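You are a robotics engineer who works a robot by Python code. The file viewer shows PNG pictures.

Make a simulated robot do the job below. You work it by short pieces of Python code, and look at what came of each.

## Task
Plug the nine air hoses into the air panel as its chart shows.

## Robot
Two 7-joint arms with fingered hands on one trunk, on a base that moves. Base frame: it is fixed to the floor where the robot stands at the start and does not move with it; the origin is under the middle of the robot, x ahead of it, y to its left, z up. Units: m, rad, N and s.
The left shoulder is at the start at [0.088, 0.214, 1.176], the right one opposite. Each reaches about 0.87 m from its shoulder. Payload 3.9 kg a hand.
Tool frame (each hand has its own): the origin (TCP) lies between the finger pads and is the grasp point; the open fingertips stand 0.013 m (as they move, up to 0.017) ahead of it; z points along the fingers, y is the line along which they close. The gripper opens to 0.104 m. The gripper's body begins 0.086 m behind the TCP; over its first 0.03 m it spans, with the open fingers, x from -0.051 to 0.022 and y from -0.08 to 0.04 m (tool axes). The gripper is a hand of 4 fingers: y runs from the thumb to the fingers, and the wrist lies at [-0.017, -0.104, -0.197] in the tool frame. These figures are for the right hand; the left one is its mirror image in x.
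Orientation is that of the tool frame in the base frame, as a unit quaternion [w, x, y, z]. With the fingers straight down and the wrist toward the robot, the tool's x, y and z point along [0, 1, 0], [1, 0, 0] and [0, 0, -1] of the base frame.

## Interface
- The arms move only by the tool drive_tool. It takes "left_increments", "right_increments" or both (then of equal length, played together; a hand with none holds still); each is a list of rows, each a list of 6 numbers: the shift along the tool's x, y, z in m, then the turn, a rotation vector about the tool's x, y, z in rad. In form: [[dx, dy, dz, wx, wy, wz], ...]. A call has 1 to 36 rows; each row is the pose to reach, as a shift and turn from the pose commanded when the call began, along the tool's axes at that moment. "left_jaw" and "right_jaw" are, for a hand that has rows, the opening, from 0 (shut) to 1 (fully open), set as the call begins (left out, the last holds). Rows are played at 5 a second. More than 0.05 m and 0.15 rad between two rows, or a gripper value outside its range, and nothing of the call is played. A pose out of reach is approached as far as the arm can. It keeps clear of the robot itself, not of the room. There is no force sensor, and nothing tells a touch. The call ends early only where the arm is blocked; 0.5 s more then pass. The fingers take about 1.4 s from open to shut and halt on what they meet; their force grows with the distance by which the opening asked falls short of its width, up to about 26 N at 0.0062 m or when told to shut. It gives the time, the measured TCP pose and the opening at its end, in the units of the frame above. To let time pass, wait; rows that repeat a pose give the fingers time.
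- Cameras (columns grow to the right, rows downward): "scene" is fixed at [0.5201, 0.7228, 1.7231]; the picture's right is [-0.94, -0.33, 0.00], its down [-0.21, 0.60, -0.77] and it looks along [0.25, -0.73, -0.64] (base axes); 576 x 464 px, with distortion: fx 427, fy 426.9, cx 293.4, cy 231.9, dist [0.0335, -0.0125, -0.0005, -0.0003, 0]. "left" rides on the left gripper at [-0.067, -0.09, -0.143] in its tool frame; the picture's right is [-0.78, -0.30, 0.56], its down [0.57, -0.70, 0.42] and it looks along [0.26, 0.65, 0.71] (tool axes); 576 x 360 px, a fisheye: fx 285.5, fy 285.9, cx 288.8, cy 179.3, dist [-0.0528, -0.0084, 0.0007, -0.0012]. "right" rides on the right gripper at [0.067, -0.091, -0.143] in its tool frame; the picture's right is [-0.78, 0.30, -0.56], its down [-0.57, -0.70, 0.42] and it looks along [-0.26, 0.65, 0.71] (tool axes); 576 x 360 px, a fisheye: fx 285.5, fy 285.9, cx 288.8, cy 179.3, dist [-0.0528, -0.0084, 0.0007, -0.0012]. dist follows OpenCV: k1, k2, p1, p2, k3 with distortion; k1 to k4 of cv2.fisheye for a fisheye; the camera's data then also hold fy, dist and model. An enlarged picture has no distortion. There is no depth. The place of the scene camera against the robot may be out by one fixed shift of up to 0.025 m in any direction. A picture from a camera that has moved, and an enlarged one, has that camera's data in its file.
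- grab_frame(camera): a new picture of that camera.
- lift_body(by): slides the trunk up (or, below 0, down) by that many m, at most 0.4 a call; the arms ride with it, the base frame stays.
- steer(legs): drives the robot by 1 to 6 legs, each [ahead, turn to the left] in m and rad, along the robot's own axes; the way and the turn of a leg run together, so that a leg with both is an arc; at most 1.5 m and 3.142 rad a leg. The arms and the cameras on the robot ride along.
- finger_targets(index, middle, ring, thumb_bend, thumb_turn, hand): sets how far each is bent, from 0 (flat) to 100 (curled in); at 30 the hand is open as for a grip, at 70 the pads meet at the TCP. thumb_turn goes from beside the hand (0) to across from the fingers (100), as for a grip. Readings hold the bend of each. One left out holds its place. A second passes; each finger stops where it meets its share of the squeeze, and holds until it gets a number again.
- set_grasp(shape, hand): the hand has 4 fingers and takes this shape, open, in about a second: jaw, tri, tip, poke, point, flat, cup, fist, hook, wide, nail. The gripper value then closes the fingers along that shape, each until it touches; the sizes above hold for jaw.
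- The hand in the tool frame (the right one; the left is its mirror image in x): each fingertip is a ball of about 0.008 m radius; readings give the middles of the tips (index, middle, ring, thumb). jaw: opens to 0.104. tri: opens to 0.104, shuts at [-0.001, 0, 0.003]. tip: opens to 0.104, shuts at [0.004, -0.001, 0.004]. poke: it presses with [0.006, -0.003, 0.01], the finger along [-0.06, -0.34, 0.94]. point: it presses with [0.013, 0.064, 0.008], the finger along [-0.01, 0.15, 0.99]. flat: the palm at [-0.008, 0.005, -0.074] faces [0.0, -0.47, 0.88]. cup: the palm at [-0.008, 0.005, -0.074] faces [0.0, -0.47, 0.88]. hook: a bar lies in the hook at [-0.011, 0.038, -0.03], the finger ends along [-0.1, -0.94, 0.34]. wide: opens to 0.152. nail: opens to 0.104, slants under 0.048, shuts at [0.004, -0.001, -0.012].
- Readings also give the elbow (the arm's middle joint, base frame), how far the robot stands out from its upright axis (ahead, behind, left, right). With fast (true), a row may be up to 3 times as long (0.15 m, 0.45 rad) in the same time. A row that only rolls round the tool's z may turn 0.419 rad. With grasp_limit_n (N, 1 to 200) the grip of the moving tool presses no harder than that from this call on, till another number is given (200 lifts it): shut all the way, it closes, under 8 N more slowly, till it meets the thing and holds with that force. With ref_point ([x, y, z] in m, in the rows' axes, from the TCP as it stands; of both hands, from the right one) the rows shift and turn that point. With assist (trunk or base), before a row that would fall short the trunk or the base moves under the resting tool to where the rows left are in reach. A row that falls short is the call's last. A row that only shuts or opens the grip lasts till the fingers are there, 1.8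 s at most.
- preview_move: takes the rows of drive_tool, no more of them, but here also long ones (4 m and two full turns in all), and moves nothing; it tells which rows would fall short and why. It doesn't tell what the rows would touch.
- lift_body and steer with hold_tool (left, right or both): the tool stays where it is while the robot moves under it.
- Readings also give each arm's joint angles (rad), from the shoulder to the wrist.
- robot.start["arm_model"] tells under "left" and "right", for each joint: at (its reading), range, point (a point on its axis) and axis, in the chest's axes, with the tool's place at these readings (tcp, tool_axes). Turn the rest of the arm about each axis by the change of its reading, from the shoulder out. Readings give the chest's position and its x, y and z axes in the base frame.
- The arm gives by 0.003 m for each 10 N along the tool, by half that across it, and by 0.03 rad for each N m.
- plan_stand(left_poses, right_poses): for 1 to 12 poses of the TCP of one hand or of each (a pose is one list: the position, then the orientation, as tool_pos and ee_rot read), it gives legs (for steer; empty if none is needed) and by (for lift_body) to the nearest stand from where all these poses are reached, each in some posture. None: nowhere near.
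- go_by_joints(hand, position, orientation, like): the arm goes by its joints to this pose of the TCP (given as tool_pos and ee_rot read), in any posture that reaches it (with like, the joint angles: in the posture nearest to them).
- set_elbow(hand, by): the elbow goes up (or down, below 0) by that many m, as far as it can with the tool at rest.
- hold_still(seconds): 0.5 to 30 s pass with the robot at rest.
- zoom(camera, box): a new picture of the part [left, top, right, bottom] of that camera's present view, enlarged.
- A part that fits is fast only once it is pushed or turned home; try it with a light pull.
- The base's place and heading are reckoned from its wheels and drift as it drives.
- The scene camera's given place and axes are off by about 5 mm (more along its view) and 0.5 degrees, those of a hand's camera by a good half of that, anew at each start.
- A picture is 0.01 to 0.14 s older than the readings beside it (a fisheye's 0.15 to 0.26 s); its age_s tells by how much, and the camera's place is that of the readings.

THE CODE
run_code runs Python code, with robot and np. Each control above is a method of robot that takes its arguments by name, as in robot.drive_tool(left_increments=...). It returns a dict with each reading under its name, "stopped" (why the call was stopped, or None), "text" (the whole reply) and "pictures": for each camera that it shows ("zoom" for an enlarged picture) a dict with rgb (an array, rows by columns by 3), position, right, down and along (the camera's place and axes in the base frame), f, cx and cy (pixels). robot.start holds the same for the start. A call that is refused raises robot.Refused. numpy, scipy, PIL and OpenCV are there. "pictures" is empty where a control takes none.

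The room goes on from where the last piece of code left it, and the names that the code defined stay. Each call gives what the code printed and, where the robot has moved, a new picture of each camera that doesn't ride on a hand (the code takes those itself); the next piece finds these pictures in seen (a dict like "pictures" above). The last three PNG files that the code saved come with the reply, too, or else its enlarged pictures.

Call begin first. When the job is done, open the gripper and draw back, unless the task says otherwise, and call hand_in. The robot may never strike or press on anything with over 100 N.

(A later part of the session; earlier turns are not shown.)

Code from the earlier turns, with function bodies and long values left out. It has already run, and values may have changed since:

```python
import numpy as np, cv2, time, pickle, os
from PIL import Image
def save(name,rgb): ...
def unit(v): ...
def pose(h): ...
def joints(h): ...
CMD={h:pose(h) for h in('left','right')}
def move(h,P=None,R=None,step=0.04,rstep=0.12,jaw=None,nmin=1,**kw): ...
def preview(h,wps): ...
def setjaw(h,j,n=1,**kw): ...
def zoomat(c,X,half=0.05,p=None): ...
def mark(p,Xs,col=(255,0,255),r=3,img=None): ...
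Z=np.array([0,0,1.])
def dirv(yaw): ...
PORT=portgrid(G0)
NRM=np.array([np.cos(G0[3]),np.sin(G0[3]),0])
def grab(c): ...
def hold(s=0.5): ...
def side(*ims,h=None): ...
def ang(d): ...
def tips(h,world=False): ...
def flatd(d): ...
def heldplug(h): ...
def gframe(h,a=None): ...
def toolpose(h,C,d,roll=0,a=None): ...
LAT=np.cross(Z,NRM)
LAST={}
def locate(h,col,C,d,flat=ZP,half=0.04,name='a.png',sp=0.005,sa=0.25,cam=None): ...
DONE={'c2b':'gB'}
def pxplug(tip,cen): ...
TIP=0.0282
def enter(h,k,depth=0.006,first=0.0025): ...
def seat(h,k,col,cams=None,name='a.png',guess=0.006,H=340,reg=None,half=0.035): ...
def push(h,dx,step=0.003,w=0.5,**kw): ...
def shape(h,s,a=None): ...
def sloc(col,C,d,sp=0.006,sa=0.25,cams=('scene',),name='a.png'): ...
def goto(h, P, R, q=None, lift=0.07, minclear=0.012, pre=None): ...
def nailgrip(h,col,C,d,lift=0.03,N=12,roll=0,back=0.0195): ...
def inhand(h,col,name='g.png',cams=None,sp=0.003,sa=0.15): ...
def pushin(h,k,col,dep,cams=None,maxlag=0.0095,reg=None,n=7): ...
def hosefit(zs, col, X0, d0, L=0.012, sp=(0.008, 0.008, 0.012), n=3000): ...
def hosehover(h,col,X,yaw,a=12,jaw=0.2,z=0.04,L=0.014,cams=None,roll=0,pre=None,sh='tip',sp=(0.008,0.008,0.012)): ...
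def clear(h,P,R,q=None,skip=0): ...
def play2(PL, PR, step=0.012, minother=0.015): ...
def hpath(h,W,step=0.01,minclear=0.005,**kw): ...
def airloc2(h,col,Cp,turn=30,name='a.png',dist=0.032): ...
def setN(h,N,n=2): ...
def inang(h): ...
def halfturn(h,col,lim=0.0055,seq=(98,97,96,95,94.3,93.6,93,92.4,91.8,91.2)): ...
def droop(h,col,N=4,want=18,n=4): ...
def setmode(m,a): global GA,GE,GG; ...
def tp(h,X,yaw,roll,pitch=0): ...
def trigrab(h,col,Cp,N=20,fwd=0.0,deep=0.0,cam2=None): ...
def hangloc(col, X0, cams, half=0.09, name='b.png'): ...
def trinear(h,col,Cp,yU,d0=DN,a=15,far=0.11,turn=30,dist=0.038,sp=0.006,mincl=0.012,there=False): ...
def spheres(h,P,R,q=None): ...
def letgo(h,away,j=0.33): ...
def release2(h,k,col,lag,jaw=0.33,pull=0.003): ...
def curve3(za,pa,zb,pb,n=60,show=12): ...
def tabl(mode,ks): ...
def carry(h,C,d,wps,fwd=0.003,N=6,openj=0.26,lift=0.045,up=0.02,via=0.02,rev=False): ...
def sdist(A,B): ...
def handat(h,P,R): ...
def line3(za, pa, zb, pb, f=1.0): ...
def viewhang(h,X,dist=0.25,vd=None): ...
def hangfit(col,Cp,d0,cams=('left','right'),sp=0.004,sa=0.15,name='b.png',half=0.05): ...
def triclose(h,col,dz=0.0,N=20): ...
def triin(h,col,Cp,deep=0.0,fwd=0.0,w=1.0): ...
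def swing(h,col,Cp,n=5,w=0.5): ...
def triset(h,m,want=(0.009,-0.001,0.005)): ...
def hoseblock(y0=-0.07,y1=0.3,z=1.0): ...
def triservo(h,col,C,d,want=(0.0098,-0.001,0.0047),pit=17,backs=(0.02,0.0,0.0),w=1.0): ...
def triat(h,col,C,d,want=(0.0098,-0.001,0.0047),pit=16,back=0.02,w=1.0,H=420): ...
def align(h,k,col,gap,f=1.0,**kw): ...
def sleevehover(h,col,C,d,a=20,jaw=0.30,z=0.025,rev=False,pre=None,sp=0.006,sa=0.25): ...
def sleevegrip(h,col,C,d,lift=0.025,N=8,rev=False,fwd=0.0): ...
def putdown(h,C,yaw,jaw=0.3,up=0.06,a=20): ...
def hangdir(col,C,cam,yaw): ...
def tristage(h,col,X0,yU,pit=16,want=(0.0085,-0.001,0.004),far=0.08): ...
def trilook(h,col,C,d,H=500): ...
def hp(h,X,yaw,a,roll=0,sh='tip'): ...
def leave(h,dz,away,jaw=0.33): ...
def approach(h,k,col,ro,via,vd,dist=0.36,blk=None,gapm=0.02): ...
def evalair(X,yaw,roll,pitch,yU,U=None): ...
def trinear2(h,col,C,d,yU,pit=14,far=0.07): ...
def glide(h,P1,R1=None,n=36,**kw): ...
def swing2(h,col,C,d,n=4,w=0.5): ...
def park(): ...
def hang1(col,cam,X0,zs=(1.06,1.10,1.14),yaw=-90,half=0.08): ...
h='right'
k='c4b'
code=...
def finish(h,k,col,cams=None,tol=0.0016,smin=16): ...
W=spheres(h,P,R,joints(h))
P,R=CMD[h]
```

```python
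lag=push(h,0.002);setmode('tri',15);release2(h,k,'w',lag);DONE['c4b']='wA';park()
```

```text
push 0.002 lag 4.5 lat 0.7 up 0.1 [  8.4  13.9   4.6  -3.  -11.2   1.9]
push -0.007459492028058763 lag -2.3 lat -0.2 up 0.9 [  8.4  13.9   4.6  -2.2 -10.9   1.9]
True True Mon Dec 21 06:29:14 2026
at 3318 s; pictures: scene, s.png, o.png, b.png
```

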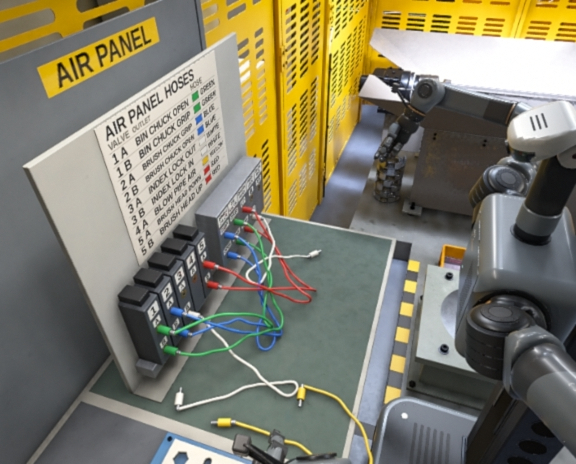

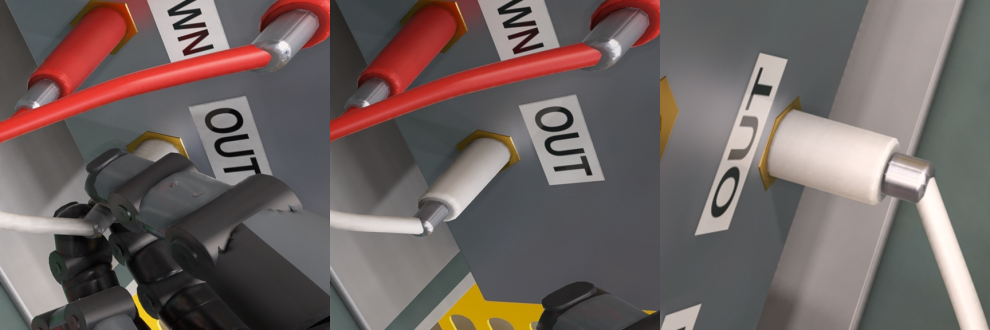

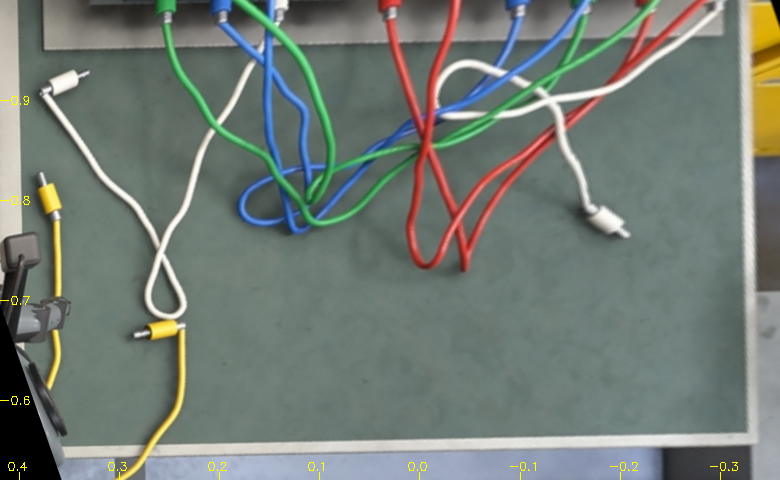

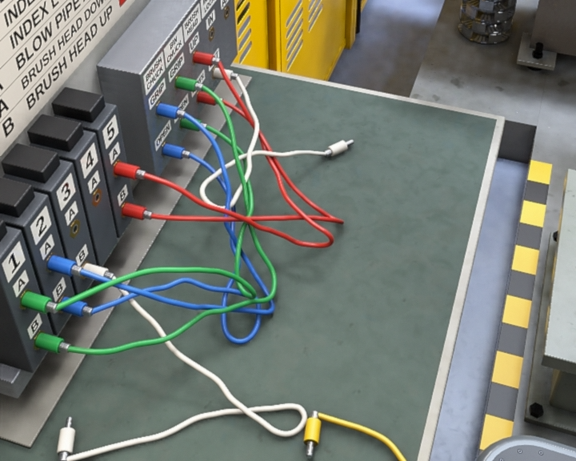

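```python
h='left';C,d=sloc('w',*pxplug((628,235),(606,220)),name=None)
P,R=CMD[h];shape(h,'nail',12);setjaw(h,0.30)
Pg,Rg=toolpose(h,C,flatd(d),0);print(goto(h,Pg+Z*0.025,Rg,minclear=0.006,lift=0.17));hold();C,d,_=locate(h,'w',C,d,half=0.06)
```

```text
plug [ 0.7791 -0.1835  0.86  ] (-126.4, -0.7) score 32.7
True
plug [ 0.7848 -0.1828  0.86  ] (-126.2, -0.8) score 37.0
at 3329 s; pictures: scene, a.png
```

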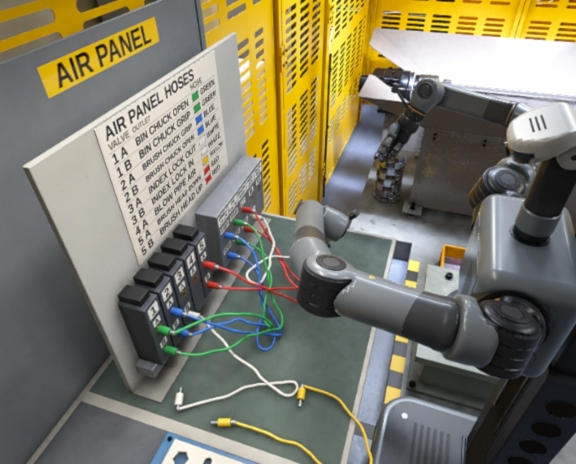

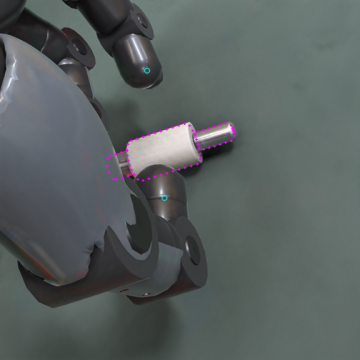

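```python
s=nailgrip(h,'w',C,d,lift=0.025,N=12,back=0.0185)
WP=[((0.70,-0.23,0.95),-122,0,-8),((0.63,-0.26,1.05),-118,10,-8),((0.62,-0.20,1.17),-105,25,-8),((0.66,0.0,1.17),-85,25,-8),((0.69,0.12,1.04),-70,20,0)]
for w in WP:
    P,R=tp(h,*w);o=handat(h,P,R);print(w,None if o is None else (round(o[1],2),round(o[2],3)))
print(preview(h,[tp(h,*w) for w in WP])['text'][:300])
```

```text
touch lag [np.float64(-0.2), np.float64(0.1), np.float64(0.4), np.float64(-0.3), np.float64(0.4)] tips z [0.8584 0.8578]
width 0.0064 0.0063
inhand [-18.5  -1.8  -6.7] [-0.92 -0.39  0.02] score 29 tips [ -7.9  11.9 -13.4  -0.2  -7.  -15.6]
((0.7, -0.23, 0.95), -122, 0, -8) (0.78, 0.091)
((0.63, -0.26, 1.05), -118, 10, -8) (0.71, 0.19)
((0.62, -0.2, 1.17), -105, 25, -8) (0.48, 0.297)
((0.66, 0.0, 1.17), -85, 25, -8) (0.43, 0.259)
((0.69, 0.12, 1.04), -70, 20, 0) (0.3, 0.172)
every row is in reach
left fingertips at the last pose, as now bent (base frame): [[0.7, 0.123, 1.038], [0.686, 0.15, 1.077], [0.675, 0.166, 1.08], [0.682, 0.121, 1.045]]
at 3341 s; pictures: scene, g.png
```

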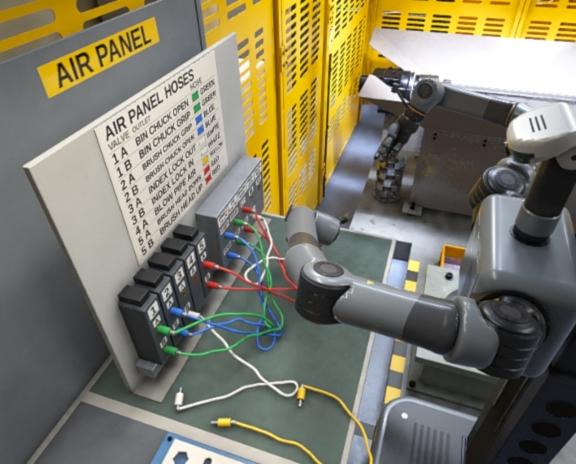

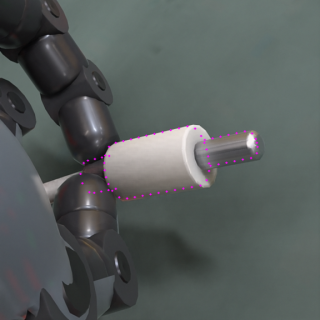

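```python
print(hpath(h,WP[:3],step=0.012));hold();print(tips(h).ravel()*1e3)
save('b.png',side(zoomat('right',np.array([0.82,-0.1,0.98]),0.2)['rgb'],zoomat('scene',np.array([0.82,-0.08,0.98]),0.2)['rgb'],h=500))
```

```text
moved True
True
[ -7.9  11.9 -13.4  -0.2  -7.  -15.6]
at 3349 s; pictures: scene, b.png
```

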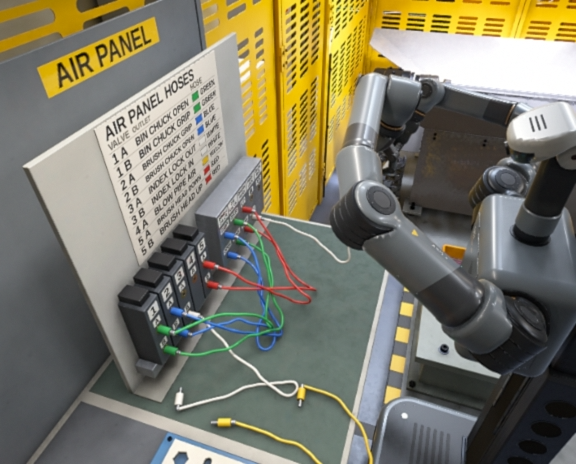

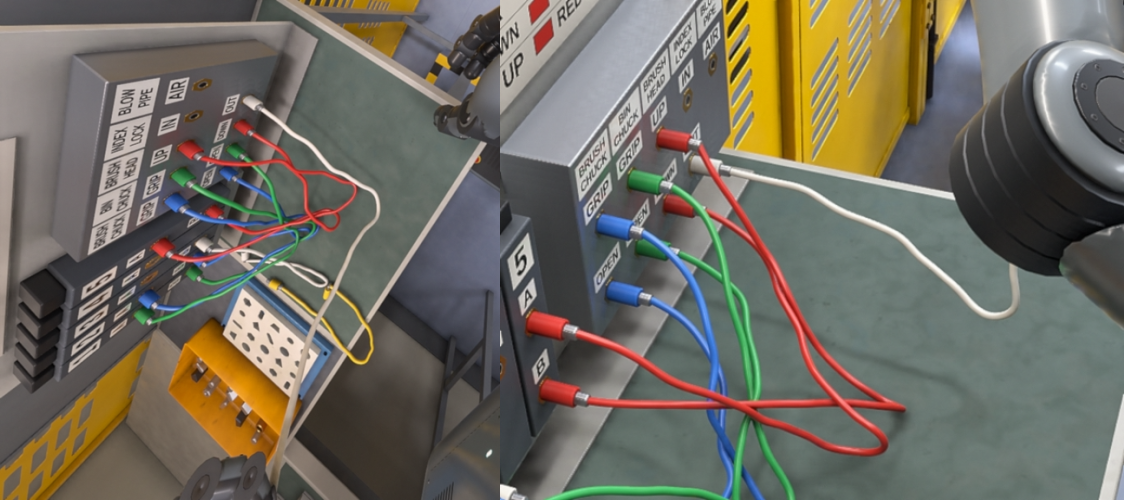

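```python
print(hpath(h,[WP[3],((0.685,0.135,1.03),-65,25,0)],step=0.012));hold();print(tips(h).ravel()*1e3);inhand(h,'w',sa=0.4,sp=0.006);print(heldplug(h))
print(viewhang('right',np.array([0.72,0.06,0.97]),0.3,vd=[-0.55,-0.7,0.45]));hold()
X=np.array([0.72,0.06,0.97]);zr=zoomat('right',X,0.11);zl=zoomat('left',X,0.09)
save('a.png',side(zr['rgb'],zl['rgb'],h=576));print(unit(X-zr['position']),unit(X-zl['position']))
```

```text
moved True
True
[ -7.6   4.1 -11.1   1.3  -2.2 -13. ]
inhand [ -9.3  -5.8 -15.9] [-0.6  -0.19 -0.77] score 32 tips [ -7.6   4.1 -11.1   1.3  -2.2 -13. ]
(array([0.6835, 0.1314, 1.0366]), array([ 0.4207, -0.1683,  0.8914]))
view right cost 0.009 dir [-0.46 -0.73  0.5 ] dist 0.26 q [ 0.08  1.23 -0.18  2.3  -1.68  1.08 -2.21] P [ 0.63  -0.09   0.928]
True
[ 0.4509  0.7365 -0.5042] [ 0.1553 -0.1953 -0.9684]
at 3365 s; pictures: scene, g.png, a.png
```

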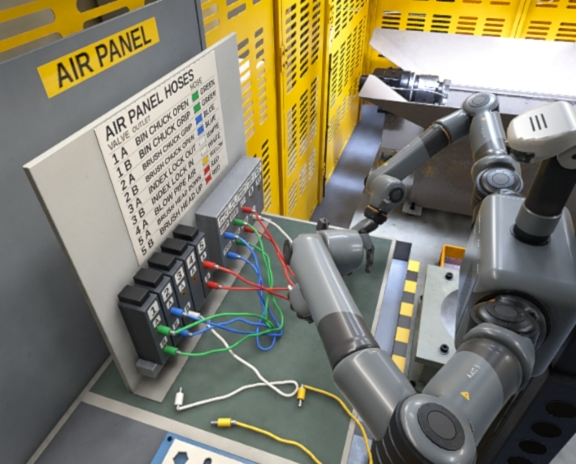

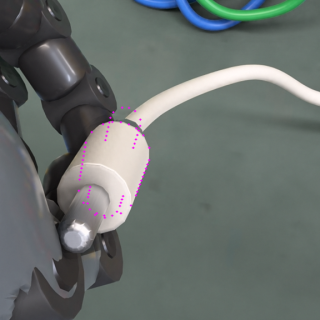

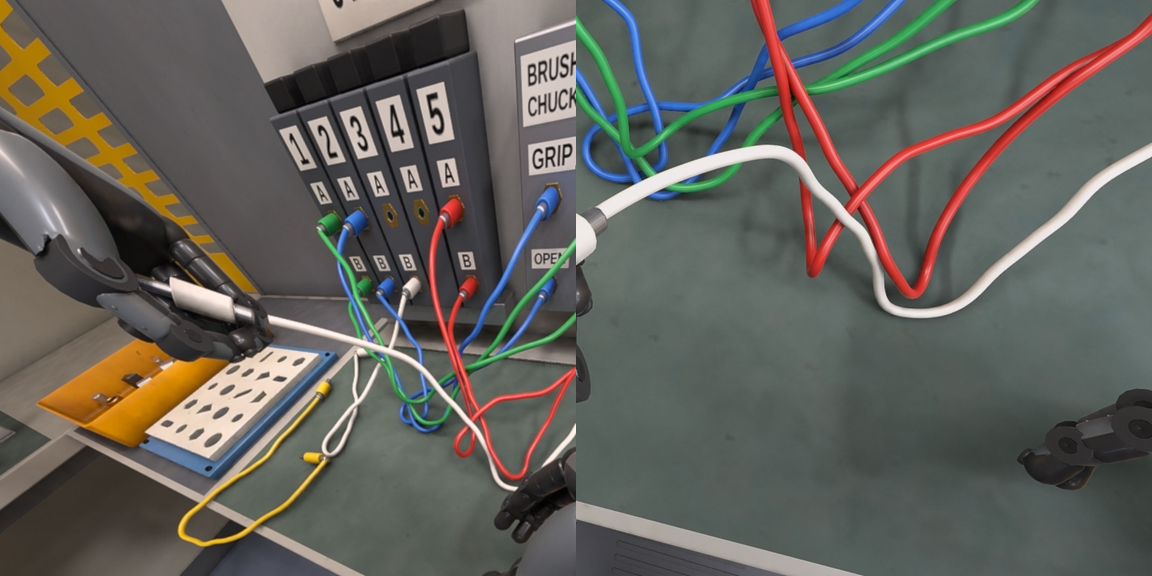

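```python
Wc=curve3(zr,[(268,320),(330,333),(400,357),(440,385),(470,420),(492,460),(510,487)],zl,[(32,208),(80,183),(140,160),(190,151),(222,162),(245,195),(285,235),(303,275),(312,308),(335,314)],show=16)
print(np.r_[0,np.cumsum(np.linalg.norm(np.diff(Wc,axis=0),axis=1))][np.linspace(0,59,16).astype(int)].round(3),tips('left',True))
```

```text
(715,132,1030) (722,130,1024) (730,122,1017) (738,114,1010) (746,106,1001) (755,97,991) (762,86,981) (770,75,969) (779,68,951) (781,54,936) (777,38,922) (777,27,900) (759,4,895) (748,-12,879) (741,-25,857) (736,-40,828)
[0.    0.01  0.023 0.037 0.051 0.067 0.084 0.103 0.123 0.145 0.17  0.194 0.228 0.254 0.281 0.314] [[0.6866 0.1364 1.0286]
 [0.6764 0.1382 1.0309]]
at 3365 s; pictures: none, as the robot has not moved
```

```python
import time,inspect
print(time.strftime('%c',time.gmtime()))
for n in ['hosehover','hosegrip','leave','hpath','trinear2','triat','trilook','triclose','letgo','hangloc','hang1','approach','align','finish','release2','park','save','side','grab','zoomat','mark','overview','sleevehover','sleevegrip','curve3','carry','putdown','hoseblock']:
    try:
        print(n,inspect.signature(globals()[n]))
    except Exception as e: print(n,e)
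print(DONE.keys())
print(tp('left'),tp('right'))
import subprocess
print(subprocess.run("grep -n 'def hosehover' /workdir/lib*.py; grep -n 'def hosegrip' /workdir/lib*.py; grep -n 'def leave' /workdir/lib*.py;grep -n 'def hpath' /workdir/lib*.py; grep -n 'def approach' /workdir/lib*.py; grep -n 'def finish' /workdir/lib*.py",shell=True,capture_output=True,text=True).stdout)
```

```text
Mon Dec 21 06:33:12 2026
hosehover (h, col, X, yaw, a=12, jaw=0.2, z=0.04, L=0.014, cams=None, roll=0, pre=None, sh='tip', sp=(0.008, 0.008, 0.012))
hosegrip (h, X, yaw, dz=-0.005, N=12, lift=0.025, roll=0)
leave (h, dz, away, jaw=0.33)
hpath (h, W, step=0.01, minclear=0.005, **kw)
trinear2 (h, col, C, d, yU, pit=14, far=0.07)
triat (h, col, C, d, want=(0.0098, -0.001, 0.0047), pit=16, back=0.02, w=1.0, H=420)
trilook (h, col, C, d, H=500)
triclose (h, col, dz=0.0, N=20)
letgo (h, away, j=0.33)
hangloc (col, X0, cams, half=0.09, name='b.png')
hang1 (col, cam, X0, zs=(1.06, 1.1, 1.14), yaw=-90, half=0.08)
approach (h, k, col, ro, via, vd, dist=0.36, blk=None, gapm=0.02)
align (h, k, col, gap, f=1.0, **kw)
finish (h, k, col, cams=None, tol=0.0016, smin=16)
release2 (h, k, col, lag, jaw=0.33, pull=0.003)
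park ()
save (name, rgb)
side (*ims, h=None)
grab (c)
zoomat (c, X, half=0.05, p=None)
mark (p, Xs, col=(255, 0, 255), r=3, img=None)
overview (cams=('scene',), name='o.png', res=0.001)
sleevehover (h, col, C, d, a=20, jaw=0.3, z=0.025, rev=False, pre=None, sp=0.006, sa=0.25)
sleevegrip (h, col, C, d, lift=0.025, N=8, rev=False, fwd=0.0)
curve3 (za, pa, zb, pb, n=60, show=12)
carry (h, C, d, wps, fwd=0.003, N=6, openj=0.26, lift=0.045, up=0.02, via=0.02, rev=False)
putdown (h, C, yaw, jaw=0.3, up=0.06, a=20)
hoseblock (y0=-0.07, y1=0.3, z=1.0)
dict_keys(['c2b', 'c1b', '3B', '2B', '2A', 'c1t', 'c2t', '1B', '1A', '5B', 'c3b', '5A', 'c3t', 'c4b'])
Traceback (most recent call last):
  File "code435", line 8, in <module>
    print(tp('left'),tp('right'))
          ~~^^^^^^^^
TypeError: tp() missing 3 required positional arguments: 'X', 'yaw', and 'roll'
at 3365 s; pictures: none, as the robot has not moved
```

```python
import re,glob,os
def src(name):
    out=None
    for i in range(0,60):
        f=f'/workdir/lib{i}.py'
        if not os.path.exists(f): continue
        s=open(f).read()
        for m in re.finditer(r'^def '+name+r'\(.*?(?=^\S|\Z)',s,re.S|re.M):
            # extend to include the whole body
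            st=m.start(); lines=s[st:].split('\n'); body=[lines[0]]
            for l in lines[1:]:
                if l and not l.startswith((' ','\t')): break
                body.append(l)
            out=f'# lib{i}\n'+'\n'.join(body)
    return out
for n in ['tp','hosehover','hosegrip','leave','hpath','trinear2','triat','trilook','triclose','letgo','hangloc','hang1','approach','align','finish','release2','park','hoseblock']:
    print(src(n))
```

```text
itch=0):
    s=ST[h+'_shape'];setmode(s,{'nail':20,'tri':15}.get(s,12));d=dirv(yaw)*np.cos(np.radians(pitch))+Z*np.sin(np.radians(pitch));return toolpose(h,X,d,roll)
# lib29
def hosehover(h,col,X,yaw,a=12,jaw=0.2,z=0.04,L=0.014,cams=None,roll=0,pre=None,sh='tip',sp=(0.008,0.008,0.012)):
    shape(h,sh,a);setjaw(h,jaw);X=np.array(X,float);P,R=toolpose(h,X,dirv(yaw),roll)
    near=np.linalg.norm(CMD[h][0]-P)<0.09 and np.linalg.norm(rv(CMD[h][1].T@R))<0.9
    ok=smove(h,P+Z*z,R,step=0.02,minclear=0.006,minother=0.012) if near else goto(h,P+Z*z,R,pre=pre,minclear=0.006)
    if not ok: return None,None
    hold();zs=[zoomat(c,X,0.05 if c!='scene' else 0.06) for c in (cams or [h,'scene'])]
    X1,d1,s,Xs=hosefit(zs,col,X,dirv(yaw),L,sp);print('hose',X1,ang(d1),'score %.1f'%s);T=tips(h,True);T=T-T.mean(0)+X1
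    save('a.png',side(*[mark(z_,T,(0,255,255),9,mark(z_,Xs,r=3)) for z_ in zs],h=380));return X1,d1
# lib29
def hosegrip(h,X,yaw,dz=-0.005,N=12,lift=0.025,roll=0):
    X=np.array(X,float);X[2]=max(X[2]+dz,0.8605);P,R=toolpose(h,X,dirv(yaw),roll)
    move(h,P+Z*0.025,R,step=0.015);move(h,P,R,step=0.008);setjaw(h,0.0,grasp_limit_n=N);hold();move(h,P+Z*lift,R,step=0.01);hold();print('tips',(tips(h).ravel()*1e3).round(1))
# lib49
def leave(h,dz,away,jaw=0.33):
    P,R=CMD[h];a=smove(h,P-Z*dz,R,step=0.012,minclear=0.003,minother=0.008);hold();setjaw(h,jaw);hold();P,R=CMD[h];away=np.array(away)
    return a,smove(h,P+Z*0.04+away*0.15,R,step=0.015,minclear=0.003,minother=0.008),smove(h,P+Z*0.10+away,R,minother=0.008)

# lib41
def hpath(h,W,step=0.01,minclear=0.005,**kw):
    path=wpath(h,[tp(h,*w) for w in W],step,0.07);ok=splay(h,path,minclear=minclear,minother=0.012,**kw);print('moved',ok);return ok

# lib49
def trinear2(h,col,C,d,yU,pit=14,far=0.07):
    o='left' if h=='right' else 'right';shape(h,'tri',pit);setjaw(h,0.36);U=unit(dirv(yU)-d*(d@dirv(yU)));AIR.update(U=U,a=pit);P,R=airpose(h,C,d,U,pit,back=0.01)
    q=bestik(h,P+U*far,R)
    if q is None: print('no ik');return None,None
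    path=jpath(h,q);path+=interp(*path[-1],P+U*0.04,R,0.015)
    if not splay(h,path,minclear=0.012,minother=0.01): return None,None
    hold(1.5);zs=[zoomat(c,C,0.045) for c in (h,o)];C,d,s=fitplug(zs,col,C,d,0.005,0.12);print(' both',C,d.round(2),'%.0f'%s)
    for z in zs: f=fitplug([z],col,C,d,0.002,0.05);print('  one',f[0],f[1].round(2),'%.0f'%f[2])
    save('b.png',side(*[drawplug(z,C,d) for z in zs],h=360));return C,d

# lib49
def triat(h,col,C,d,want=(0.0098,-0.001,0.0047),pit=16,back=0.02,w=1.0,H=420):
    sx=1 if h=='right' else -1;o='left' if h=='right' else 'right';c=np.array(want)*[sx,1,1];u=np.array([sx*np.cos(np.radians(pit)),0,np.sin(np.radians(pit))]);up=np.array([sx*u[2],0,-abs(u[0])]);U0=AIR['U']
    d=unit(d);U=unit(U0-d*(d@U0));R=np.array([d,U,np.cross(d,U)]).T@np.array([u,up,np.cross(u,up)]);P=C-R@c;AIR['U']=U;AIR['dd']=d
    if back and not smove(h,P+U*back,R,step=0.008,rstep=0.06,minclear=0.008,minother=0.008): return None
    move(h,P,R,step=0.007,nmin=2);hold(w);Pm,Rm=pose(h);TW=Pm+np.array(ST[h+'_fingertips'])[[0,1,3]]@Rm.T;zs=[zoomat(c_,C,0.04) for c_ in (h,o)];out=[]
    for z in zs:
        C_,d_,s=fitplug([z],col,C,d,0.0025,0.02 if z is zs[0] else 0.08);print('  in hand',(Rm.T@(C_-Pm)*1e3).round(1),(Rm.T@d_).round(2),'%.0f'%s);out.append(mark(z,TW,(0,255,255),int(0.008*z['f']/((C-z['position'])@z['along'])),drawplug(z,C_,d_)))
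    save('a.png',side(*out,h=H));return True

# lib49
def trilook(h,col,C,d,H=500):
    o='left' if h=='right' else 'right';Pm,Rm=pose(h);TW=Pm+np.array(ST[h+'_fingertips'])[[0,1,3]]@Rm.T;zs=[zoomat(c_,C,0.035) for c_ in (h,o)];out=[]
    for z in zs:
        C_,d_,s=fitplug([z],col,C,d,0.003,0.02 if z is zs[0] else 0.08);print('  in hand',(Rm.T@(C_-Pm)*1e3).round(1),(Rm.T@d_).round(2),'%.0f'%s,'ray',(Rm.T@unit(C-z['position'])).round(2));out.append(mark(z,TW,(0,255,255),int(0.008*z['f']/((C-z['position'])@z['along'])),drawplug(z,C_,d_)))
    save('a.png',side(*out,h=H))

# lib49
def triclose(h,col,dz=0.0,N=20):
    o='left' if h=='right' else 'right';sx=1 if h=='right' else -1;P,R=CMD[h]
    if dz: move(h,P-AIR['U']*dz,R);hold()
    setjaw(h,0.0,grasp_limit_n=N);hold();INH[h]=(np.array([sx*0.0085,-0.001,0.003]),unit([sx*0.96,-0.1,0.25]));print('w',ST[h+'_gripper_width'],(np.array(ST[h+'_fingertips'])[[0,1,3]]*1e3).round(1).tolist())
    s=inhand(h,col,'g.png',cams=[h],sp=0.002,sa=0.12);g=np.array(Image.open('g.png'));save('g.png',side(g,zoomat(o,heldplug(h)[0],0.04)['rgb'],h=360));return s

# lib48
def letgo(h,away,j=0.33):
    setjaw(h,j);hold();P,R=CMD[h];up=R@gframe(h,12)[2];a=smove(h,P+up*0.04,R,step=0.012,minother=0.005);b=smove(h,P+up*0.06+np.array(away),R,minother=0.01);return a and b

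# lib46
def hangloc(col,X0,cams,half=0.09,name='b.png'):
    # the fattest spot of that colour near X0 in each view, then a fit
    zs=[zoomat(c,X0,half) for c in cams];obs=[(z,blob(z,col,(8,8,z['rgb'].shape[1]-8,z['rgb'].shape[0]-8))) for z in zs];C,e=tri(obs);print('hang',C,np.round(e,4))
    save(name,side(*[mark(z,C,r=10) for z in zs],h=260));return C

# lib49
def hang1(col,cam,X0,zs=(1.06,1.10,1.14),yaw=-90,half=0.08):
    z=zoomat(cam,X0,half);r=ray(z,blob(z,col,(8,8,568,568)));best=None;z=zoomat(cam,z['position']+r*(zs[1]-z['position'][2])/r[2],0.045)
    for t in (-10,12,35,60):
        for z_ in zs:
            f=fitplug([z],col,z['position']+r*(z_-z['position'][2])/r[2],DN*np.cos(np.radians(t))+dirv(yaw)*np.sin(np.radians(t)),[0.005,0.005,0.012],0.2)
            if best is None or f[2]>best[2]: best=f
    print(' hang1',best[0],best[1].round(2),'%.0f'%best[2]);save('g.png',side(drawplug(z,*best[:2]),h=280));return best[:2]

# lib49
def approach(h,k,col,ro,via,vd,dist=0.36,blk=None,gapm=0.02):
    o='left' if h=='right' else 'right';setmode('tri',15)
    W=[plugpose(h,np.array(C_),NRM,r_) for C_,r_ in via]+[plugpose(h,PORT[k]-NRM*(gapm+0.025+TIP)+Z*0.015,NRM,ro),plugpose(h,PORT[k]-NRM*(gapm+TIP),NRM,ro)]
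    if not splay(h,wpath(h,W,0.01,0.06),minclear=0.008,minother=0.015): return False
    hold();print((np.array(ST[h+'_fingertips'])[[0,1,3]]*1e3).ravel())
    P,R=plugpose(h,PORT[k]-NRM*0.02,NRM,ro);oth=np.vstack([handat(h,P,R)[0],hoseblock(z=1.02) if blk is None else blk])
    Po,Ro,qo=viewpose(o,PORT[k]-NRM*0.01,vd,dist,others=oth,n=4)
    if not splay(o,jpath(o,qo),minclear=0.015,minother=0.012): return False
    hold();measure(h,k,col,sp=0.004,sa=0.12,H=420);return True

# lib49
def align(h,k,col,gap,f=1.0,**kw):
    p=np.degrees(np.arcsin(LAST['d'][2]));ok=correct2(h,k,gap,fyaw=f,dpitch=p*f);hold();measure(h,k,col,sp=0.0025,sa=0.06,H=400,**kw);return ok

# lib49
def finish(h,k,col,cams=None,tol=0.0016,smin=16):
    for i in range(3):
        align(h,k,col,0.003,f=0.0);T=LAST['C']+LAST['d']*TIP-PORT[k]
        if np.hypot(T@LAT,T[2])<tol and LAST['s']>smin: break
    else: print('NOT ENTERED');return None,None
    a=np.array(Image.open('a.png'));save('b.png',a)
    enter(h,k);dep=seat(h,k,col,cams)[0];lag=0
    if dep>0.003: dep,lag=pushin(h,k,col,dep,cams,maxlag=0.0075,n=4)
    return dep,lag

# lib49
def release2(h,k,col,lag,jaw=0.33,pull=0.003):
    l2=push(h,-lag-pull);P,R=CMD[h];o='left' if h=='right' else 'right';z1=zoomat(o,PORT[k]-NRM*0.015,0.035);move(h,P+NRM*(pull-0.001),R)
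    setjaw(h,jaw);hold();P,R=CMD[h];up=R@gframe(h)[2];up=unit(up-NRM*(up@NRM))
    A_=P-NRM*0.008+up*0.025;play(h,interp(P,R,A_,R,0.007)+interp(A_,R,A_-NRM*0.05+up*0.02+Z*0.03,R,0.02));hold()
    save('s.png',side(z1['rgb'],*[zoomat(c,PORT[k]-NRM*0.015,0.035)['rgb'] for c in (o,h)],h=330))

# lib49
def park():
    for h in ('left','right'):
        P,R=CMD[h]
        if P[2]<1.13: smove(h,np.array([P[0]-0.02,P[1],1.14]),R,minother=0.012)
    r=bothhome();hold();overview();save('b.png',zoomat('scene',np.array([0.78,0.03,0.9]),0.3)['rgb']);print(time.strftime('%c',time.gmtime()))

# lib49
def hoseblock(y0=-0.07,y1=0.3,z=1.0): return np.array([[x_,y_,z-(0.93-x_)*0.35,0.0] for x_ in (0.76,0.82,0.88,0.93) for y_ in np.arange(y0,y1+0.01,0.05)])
at 3365 s; pictures: none, as the robot has not moved
```

```python
print(pose('left')[0],pose('right')[0])
a=zoomat('scene',np.array([0.76,0.08,0.95]),0.22);b=zoomat('right',np.array([0.74,0.09,0.99]),0.12)
save('a.png',side(mark(a,np.array(Wc),r=3),mark(b,np.array(Wc),r=3),h=576))
save('b.png',grab('scene')['rgb'])
```

```text
[0.6781 0.1339 1.0181] [ 0.6334 -0.0914  0.9289]
at 3368 s; pictures: a.png, b.png
```

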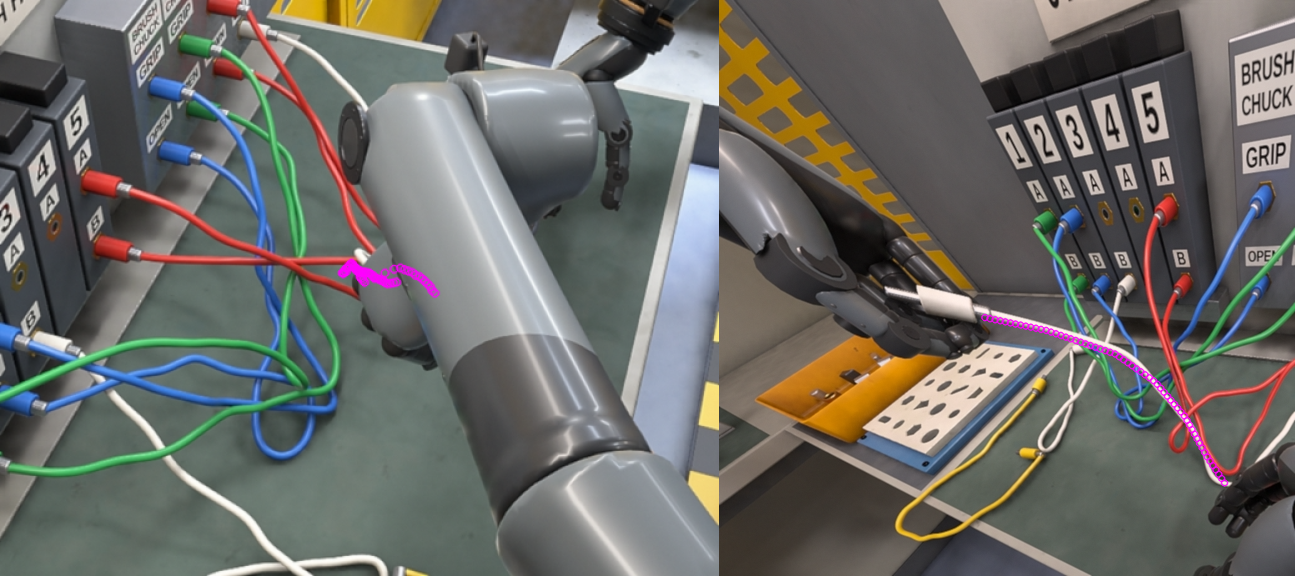

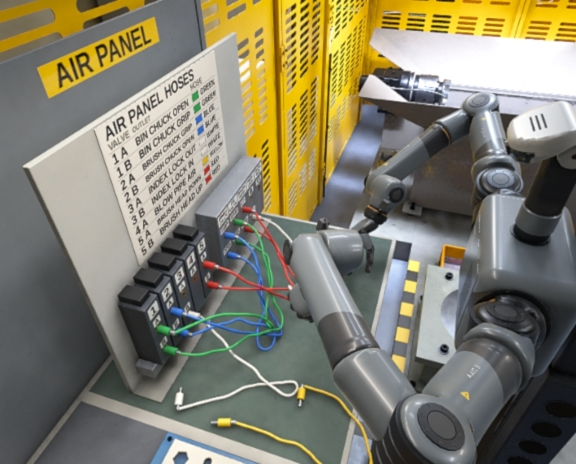

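```python
for n in ['toolpose','gframe','shape','setmode','hosefit','goto','smove','tips']: print(src(n))
X=np.array([0.76,0.088,0.985])
shape('right','tip',25)
P,R=toolpose('right',X,dirv(115),0)
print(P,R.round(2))
Hh=handat('right',P,R)
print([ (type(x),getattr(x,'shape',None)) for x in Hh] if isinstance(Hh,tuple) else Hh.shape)
```

```text
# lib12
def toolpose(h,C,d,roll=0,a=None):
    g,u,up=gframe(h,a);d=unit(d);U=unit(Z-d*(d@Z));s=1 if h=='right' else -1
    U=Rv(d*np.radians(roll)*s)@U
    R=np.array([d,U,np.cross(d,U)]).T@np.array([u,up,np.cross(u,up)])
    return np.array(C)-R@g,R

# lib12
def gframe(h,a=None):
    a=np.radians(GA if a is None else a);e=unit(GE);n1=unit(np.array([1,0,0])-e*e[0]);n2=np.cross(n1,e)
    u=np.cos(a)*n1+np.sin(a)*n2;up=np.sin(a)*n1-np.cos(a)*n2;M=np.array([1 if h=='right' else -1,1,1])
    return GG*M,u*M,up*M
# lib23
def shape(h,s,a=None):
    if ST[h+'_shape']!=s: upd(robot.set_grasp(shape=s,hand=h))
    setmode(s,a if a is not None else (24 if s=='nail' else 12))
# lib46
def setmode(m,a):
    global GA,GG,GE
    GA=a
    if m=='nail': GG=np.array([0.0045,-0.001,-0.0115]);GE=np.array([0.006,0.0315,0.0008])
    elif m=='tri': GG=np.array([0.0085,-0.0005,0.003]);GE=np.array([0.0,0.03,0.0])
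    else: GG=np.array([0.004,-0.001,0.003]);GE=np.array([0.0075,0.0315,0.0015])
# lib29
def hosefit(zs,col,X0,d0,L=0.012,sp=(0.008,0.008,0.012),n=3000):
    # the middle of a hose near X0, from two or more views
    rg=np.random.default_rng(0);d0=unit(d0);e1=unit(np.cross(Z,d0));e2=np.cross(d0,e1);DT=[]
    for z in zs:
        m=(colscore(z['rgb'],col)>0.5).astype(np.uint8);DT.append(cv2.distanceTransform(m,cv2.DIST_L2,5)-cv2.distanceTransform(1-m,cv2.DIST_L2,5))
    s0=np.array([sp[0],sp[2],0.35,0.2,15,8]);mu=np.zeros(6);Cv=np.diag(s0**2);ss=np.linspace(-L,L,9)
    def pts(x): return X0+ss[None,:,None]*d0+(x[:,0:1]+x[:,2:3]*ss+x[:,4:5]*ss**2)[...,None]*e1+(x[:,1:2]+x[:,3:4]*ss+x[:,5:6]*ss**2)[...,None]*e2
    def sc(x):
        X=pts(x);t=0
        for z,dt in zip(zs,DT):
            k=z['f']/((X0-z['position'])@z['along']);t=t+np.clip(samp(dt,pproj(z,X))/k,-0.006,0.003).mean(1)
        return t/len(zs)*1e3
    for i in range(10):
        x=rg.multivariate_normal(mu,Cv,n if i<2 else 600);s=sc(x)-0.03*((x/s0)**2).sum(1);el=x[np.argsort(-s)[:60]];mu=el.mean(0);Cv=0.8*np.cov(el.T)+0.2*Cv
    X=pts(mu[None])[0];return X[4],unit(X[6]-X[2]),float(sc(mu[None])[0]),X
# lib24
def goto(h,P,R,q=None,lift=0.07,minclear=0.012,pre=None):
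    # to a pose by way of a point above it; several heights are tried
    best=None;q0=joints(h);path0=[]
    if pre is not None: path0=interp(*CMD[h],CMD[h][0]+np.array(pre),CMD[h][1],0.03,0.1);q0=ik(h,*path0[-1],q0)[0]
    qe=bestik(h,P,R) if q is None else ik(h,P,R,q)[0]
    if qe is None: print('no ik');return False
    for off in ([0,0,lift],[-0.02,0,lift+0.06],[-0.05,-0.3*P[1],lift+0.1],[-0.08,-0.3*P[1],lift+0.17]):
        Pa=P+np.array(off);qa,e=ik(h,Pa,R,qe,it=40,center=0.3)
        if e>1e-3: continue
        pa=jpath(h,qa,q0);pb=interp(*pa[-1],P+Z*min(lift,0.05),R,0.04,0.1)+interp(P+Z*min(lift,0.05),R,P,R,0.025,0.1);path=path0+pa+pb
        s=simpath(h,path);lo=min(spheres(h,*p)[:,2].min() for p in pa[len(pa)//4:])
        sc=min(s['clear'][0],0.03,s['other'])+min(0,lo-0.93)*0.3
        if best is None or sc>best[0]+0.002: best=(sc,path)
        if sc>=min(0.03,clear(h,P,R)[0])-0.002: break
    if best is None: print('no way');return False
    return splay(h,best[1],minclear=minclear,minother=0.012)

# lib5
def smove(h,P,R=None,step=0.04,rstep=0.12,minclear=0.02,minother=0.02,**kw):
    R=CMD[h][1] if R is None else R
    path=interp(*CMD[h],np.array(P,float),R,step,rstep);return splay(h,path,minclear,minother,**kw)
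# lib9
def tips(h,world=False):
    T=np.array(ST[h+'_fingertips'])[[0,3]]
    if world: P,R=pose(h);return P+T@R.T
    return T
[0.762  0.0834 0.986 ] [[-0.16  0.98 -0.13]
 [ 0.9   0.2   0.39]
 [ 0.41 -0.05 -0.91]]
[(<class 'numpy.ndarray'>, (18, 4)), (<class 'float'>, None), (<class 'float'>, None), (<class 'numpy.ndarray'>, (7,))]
at 3371 s; pictures: scene
```

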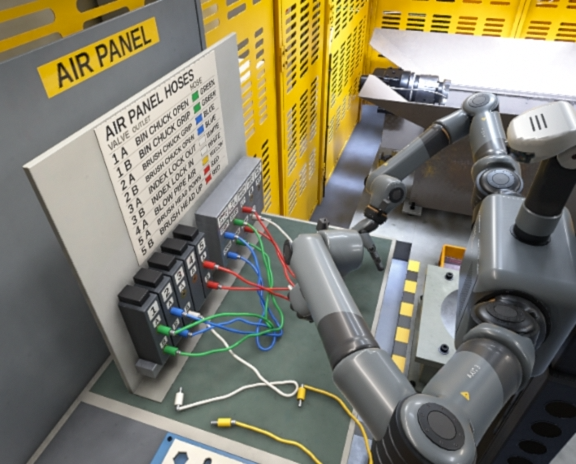

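```python
X1,d1=hosehover('right','w',X,115,a=25,cams=['right','left'],pre=[0,0,0.08],z=0.045)
```

```text
NOT MOVED {'err': np.float64(0.0), 'marg': 0.12, 'clear': (0.087, (0, 4)), 'other': -0.002, 'jump': 0.14, 'q': array([ 1.66,  0.98, -1.34,  1.85, -1.69,  0.93, -1.86])}
at 3375 s; pictures: scene
```

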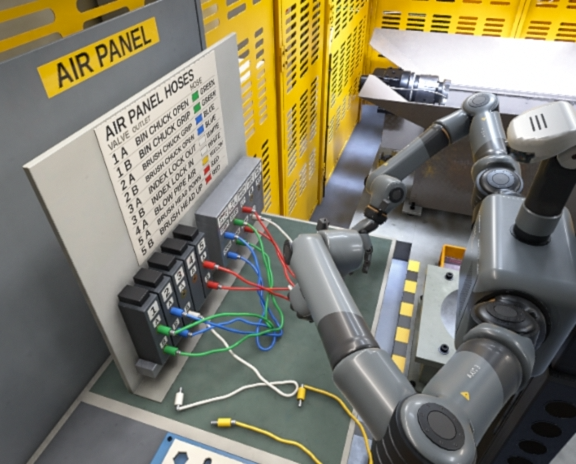

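```python
print(src('sdist'));print(src('handat'));print(src('hp'))
Lh=handat('left',*CMD['left'])[0]
Wc_=np.array(Wc)
for X_ in ([0.76,0.088,0.985],[0.766,0.08,0.975],[0.77,0.075,0.969],[0.779,0.068,0.951]):
  for a_ in (12,25,35):
    for ro in (-15,0,15,30):
      setmode('tip',a_);P,R=toolpose('right',np.array(X_),dirv(115),ro)
      out=[]
      for dz in (0,0.04):
        H_=handat('right',P+Z*dz,R);out.append((round(sdist(H_[0],Lh),3),round(H_[1],3),round(H_[2],2)))
      print(X_,a_,ro,out)
```

```text
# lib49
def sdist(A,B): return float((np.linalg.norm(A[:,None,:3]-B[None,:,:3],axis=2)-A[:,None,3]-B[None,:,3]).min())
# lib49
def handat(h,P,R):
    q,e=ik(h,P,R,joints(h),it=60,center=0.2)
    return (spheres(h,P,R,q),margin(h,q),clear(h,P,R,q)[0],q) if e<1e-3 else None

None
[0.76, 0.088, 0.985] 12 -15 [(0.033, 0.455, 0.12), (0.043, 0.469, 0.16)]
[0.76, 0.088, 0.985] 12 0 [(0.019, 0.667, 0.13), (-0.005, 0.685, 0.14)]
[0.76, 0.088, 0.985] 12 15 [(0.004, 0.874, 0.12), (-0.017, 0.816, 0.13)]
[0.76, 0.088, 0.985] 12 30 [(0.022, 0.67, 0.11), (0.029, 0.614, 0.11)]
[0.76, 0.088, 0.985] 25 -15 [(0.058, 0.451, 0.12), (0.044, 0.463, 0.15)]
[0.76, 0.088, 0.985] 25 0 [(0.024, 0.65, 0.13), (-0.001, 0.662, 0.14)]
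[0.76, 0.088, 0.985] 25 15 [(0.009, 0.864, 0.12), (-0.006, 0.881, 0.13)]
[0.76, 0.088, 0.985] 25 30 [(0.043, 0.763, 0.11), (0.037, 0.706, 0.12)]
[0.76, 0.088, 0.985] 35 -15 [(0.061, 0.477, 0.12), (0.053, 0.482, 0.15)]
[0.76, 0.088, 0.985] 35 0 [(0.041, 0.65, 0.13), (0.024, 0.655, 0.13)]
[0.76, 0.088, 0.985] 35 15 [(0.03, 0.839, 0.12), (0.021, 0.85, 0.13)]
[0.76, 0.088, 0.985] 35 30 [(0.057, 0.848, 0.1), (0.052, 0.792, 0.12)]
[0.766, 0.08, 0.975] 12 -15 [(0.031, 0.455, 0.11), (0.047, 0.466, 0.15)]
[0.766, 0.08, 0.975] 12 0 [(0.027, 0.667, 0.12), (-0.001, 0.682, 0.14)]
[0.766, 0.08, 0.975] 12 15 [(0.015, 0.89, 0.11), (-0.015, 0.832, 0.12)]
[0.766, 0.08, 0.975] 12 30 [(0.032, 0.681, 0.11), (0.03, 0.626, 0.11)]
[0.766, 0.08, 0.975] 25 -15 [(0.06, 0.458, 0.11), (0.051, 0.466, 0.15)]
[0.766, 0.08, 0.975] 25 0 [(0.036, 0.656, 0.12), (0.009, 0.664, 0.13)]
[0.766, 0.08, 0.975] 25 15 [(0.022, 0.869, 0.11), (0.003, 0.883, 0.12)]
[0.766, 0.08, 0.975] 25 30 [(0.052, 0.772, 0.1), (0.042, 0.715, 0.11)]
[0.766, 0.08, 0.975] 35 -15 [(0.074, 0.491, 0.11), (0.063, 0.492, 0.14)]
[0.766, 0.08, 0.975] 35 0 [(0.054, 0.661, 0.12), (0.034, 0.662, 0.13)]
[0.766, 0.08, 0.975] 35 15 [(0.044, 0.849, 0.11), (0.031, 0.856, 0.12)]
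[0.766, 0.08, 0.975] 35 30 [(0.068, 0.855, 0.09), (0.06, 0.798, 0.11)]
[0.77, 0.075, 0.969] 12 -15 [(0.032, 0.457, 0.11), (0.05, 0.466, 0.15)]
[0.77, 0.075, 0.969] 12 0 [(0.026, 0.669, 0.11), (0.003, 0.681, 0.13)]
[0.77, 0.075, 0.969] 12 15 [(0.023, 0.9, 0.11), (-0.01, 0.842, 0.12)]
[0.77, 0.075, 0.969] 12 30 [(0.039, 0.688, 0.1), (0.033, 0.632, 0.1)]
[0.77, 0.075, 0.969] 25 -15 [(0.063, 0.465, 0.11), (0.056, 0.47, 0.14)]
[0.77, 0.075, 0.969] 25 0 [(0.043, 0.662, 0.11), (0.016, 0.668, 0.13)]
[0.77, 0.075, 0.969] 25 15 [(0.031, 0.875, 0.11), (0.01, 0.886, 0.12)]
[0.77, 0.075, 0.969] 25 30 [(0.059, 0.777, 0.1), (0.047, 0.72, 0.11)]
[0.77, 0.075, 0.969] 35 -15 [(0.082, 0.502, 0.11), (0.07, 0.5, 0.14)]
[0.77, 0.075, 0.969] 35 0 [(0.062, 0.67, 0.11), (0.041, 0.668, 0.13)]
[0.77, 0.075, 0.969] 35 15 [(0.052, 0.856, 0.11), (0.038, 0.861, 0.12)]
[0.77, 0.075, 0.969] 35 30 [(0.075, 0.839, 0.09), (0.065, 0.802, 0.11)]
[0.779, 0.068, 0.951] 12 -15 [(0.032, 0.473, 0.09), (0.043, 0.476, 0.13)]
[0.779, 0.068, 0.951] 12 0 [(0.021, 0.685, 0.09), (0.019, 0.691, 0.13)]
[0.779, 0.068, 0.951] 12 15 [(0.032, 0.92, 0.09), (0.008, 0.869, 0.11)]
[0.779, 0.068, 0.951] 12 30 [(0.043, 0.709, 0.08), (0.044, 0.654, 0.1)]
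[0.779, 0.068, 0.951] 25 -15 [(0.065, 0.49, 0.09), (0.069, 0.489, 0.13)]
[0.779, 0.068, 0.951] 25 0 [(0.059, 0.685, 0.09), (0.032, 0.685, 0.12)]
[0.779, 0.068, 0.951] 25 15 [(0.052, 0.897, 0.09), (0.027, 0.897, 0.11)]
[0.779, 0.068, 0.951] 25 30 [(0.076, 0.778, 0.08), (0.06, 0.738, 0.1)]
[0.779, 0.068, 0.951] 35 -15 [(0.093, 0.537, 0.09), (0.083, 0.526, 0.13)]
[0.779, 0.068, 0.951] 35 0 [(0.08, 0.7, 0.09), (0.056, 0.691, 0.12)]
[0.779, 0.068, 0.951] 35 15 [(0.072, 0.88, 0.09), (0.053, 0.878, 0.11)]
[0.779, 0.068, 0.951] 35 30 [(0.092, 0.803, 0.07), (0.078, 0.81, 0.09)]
at 3375 s; pictures: none, as the robot has not moved
```

```python
X=np.array([0.764,0.083,0.98])
X1,d1=hosehover('right','w',X,115,a=35,roll=22,cams=['right','left'],pre=[0,0,0.08],z=0.04)
```

```text
hose [0.762  0.0821 0.9852] (120.8, 14.8) score 0.7
at 3383 s; pictures: scene, a.png
```

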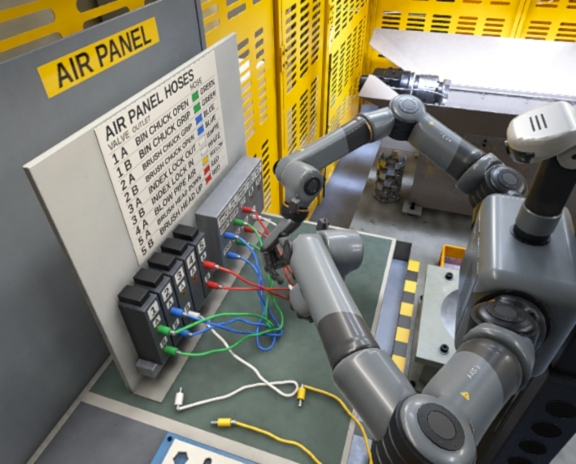

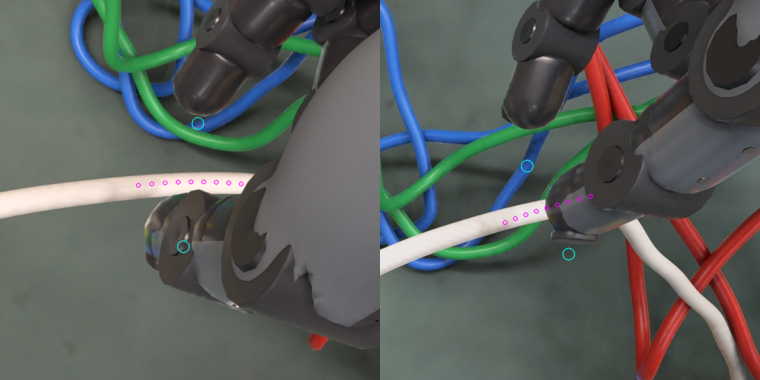

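```python
setjaw('right',0.26)
P,R=toolpose('right',X1+Z*0.0,dirv(118),22)
U_=R@gframe('right')[2]
move('right',P+U_*0.025,R,step=0.012);move('right',P+U_*0.0,R,step=0.008);hold()
zs=[zoomat(c,X1,0.045) for c in ('right','left')]
X2,d2,s,Xs=hosefit(zs,'w',X1,dirv(120),0.014,(0.006,0.006,0.008));print(X2,ang(d2),s)
T=tips('right',True);print(T)
save('a.png',side(*[mark(z_,T,(0,255,255),20,mark(z_,Xs,r=3)) for z_ in zs],h=450))
```

```text
[0.762  0.0821 0.9865] (120.5, 21.0) 1.9054182289753654
[[0.7827 0.0903 0.978 ]
 [0.7465 0.0729 0.994 ]]
at 3389 s; pictures: scene, a.png
```

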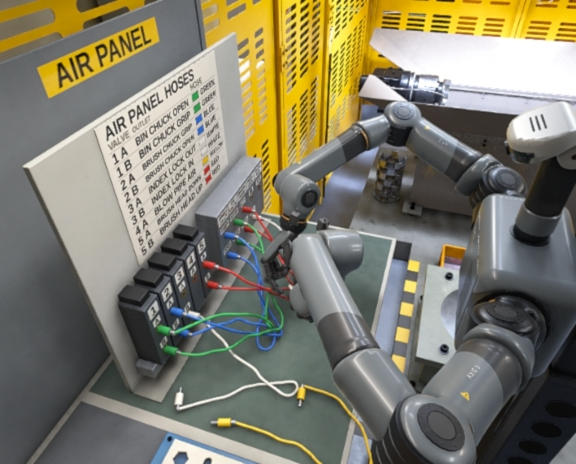

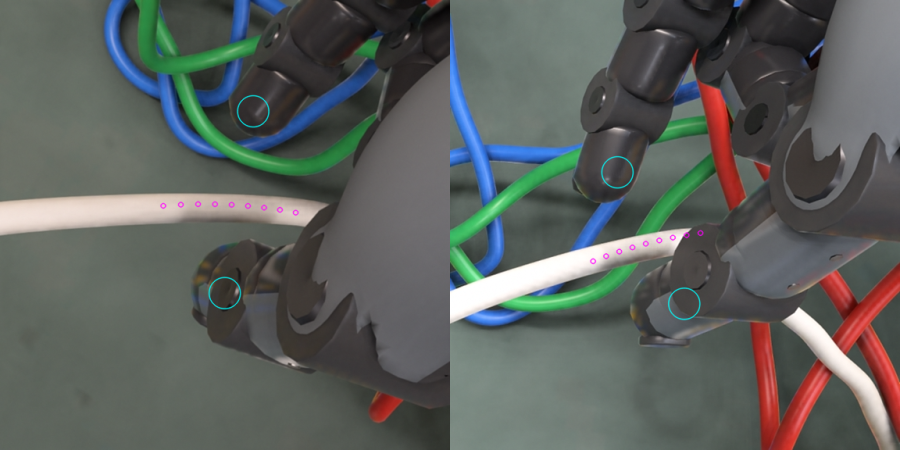

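```python
P,R=CMD['right']
move('right',P-U_*0.005,R,step=0.005);setjaw('right',0.0,grasp_limit_n=14);hold()
print((tips('right').ravel()*1e3).round(1))
save('a.png',side(*[zoomat(c,X1,0.05)['rgb'] for c in ('right','left')],h=450))
```

```text
[ 6.9  2.9  4.3 -2.2 -7.6  3.6]
at 3395 s; pictures: scene, a.png
```

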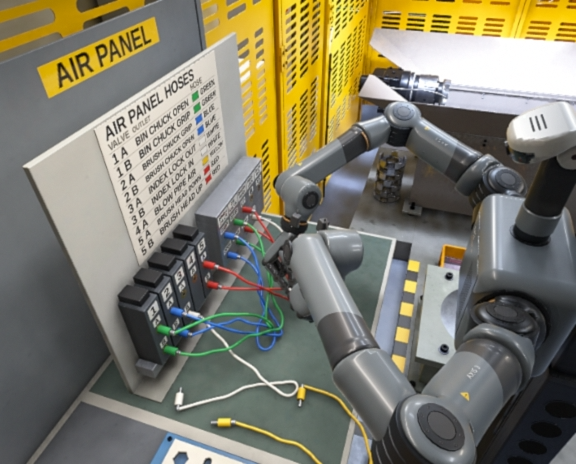

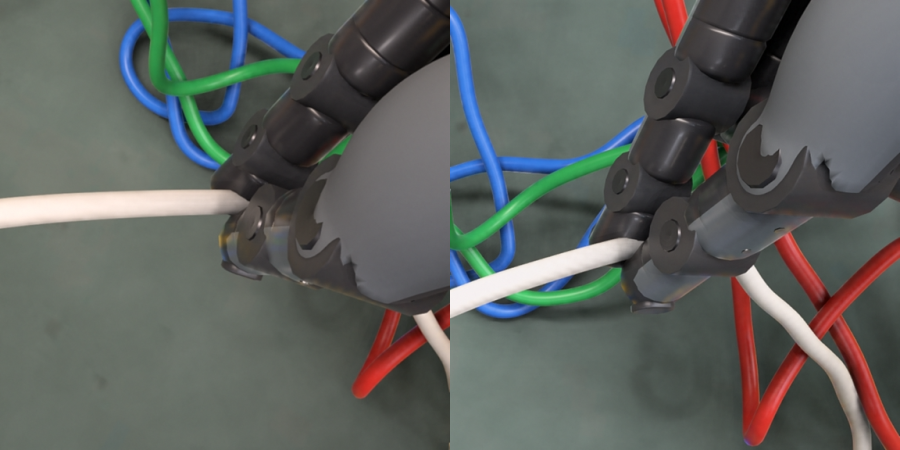

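```python
P,R=CMD['right'];move('right',P+Z*0.02,R,step=0.01)
print(leave('left',0.01,[-0.03,0.12,0.0],jaw=0.4));hold()
print((tips('right').ravel()*1e3).round(1))
save('a.png',side(*[zoomat(c,X1+[0,0.02,0],0.1)['rgb'] for c in ('right','left','scene')],h=400))
```

```text
(True, True, True)
[ 6.9  2.9  4.3 -2.2 -7.6  3.6]
at 3405 s; pictures: scene, a.png
```

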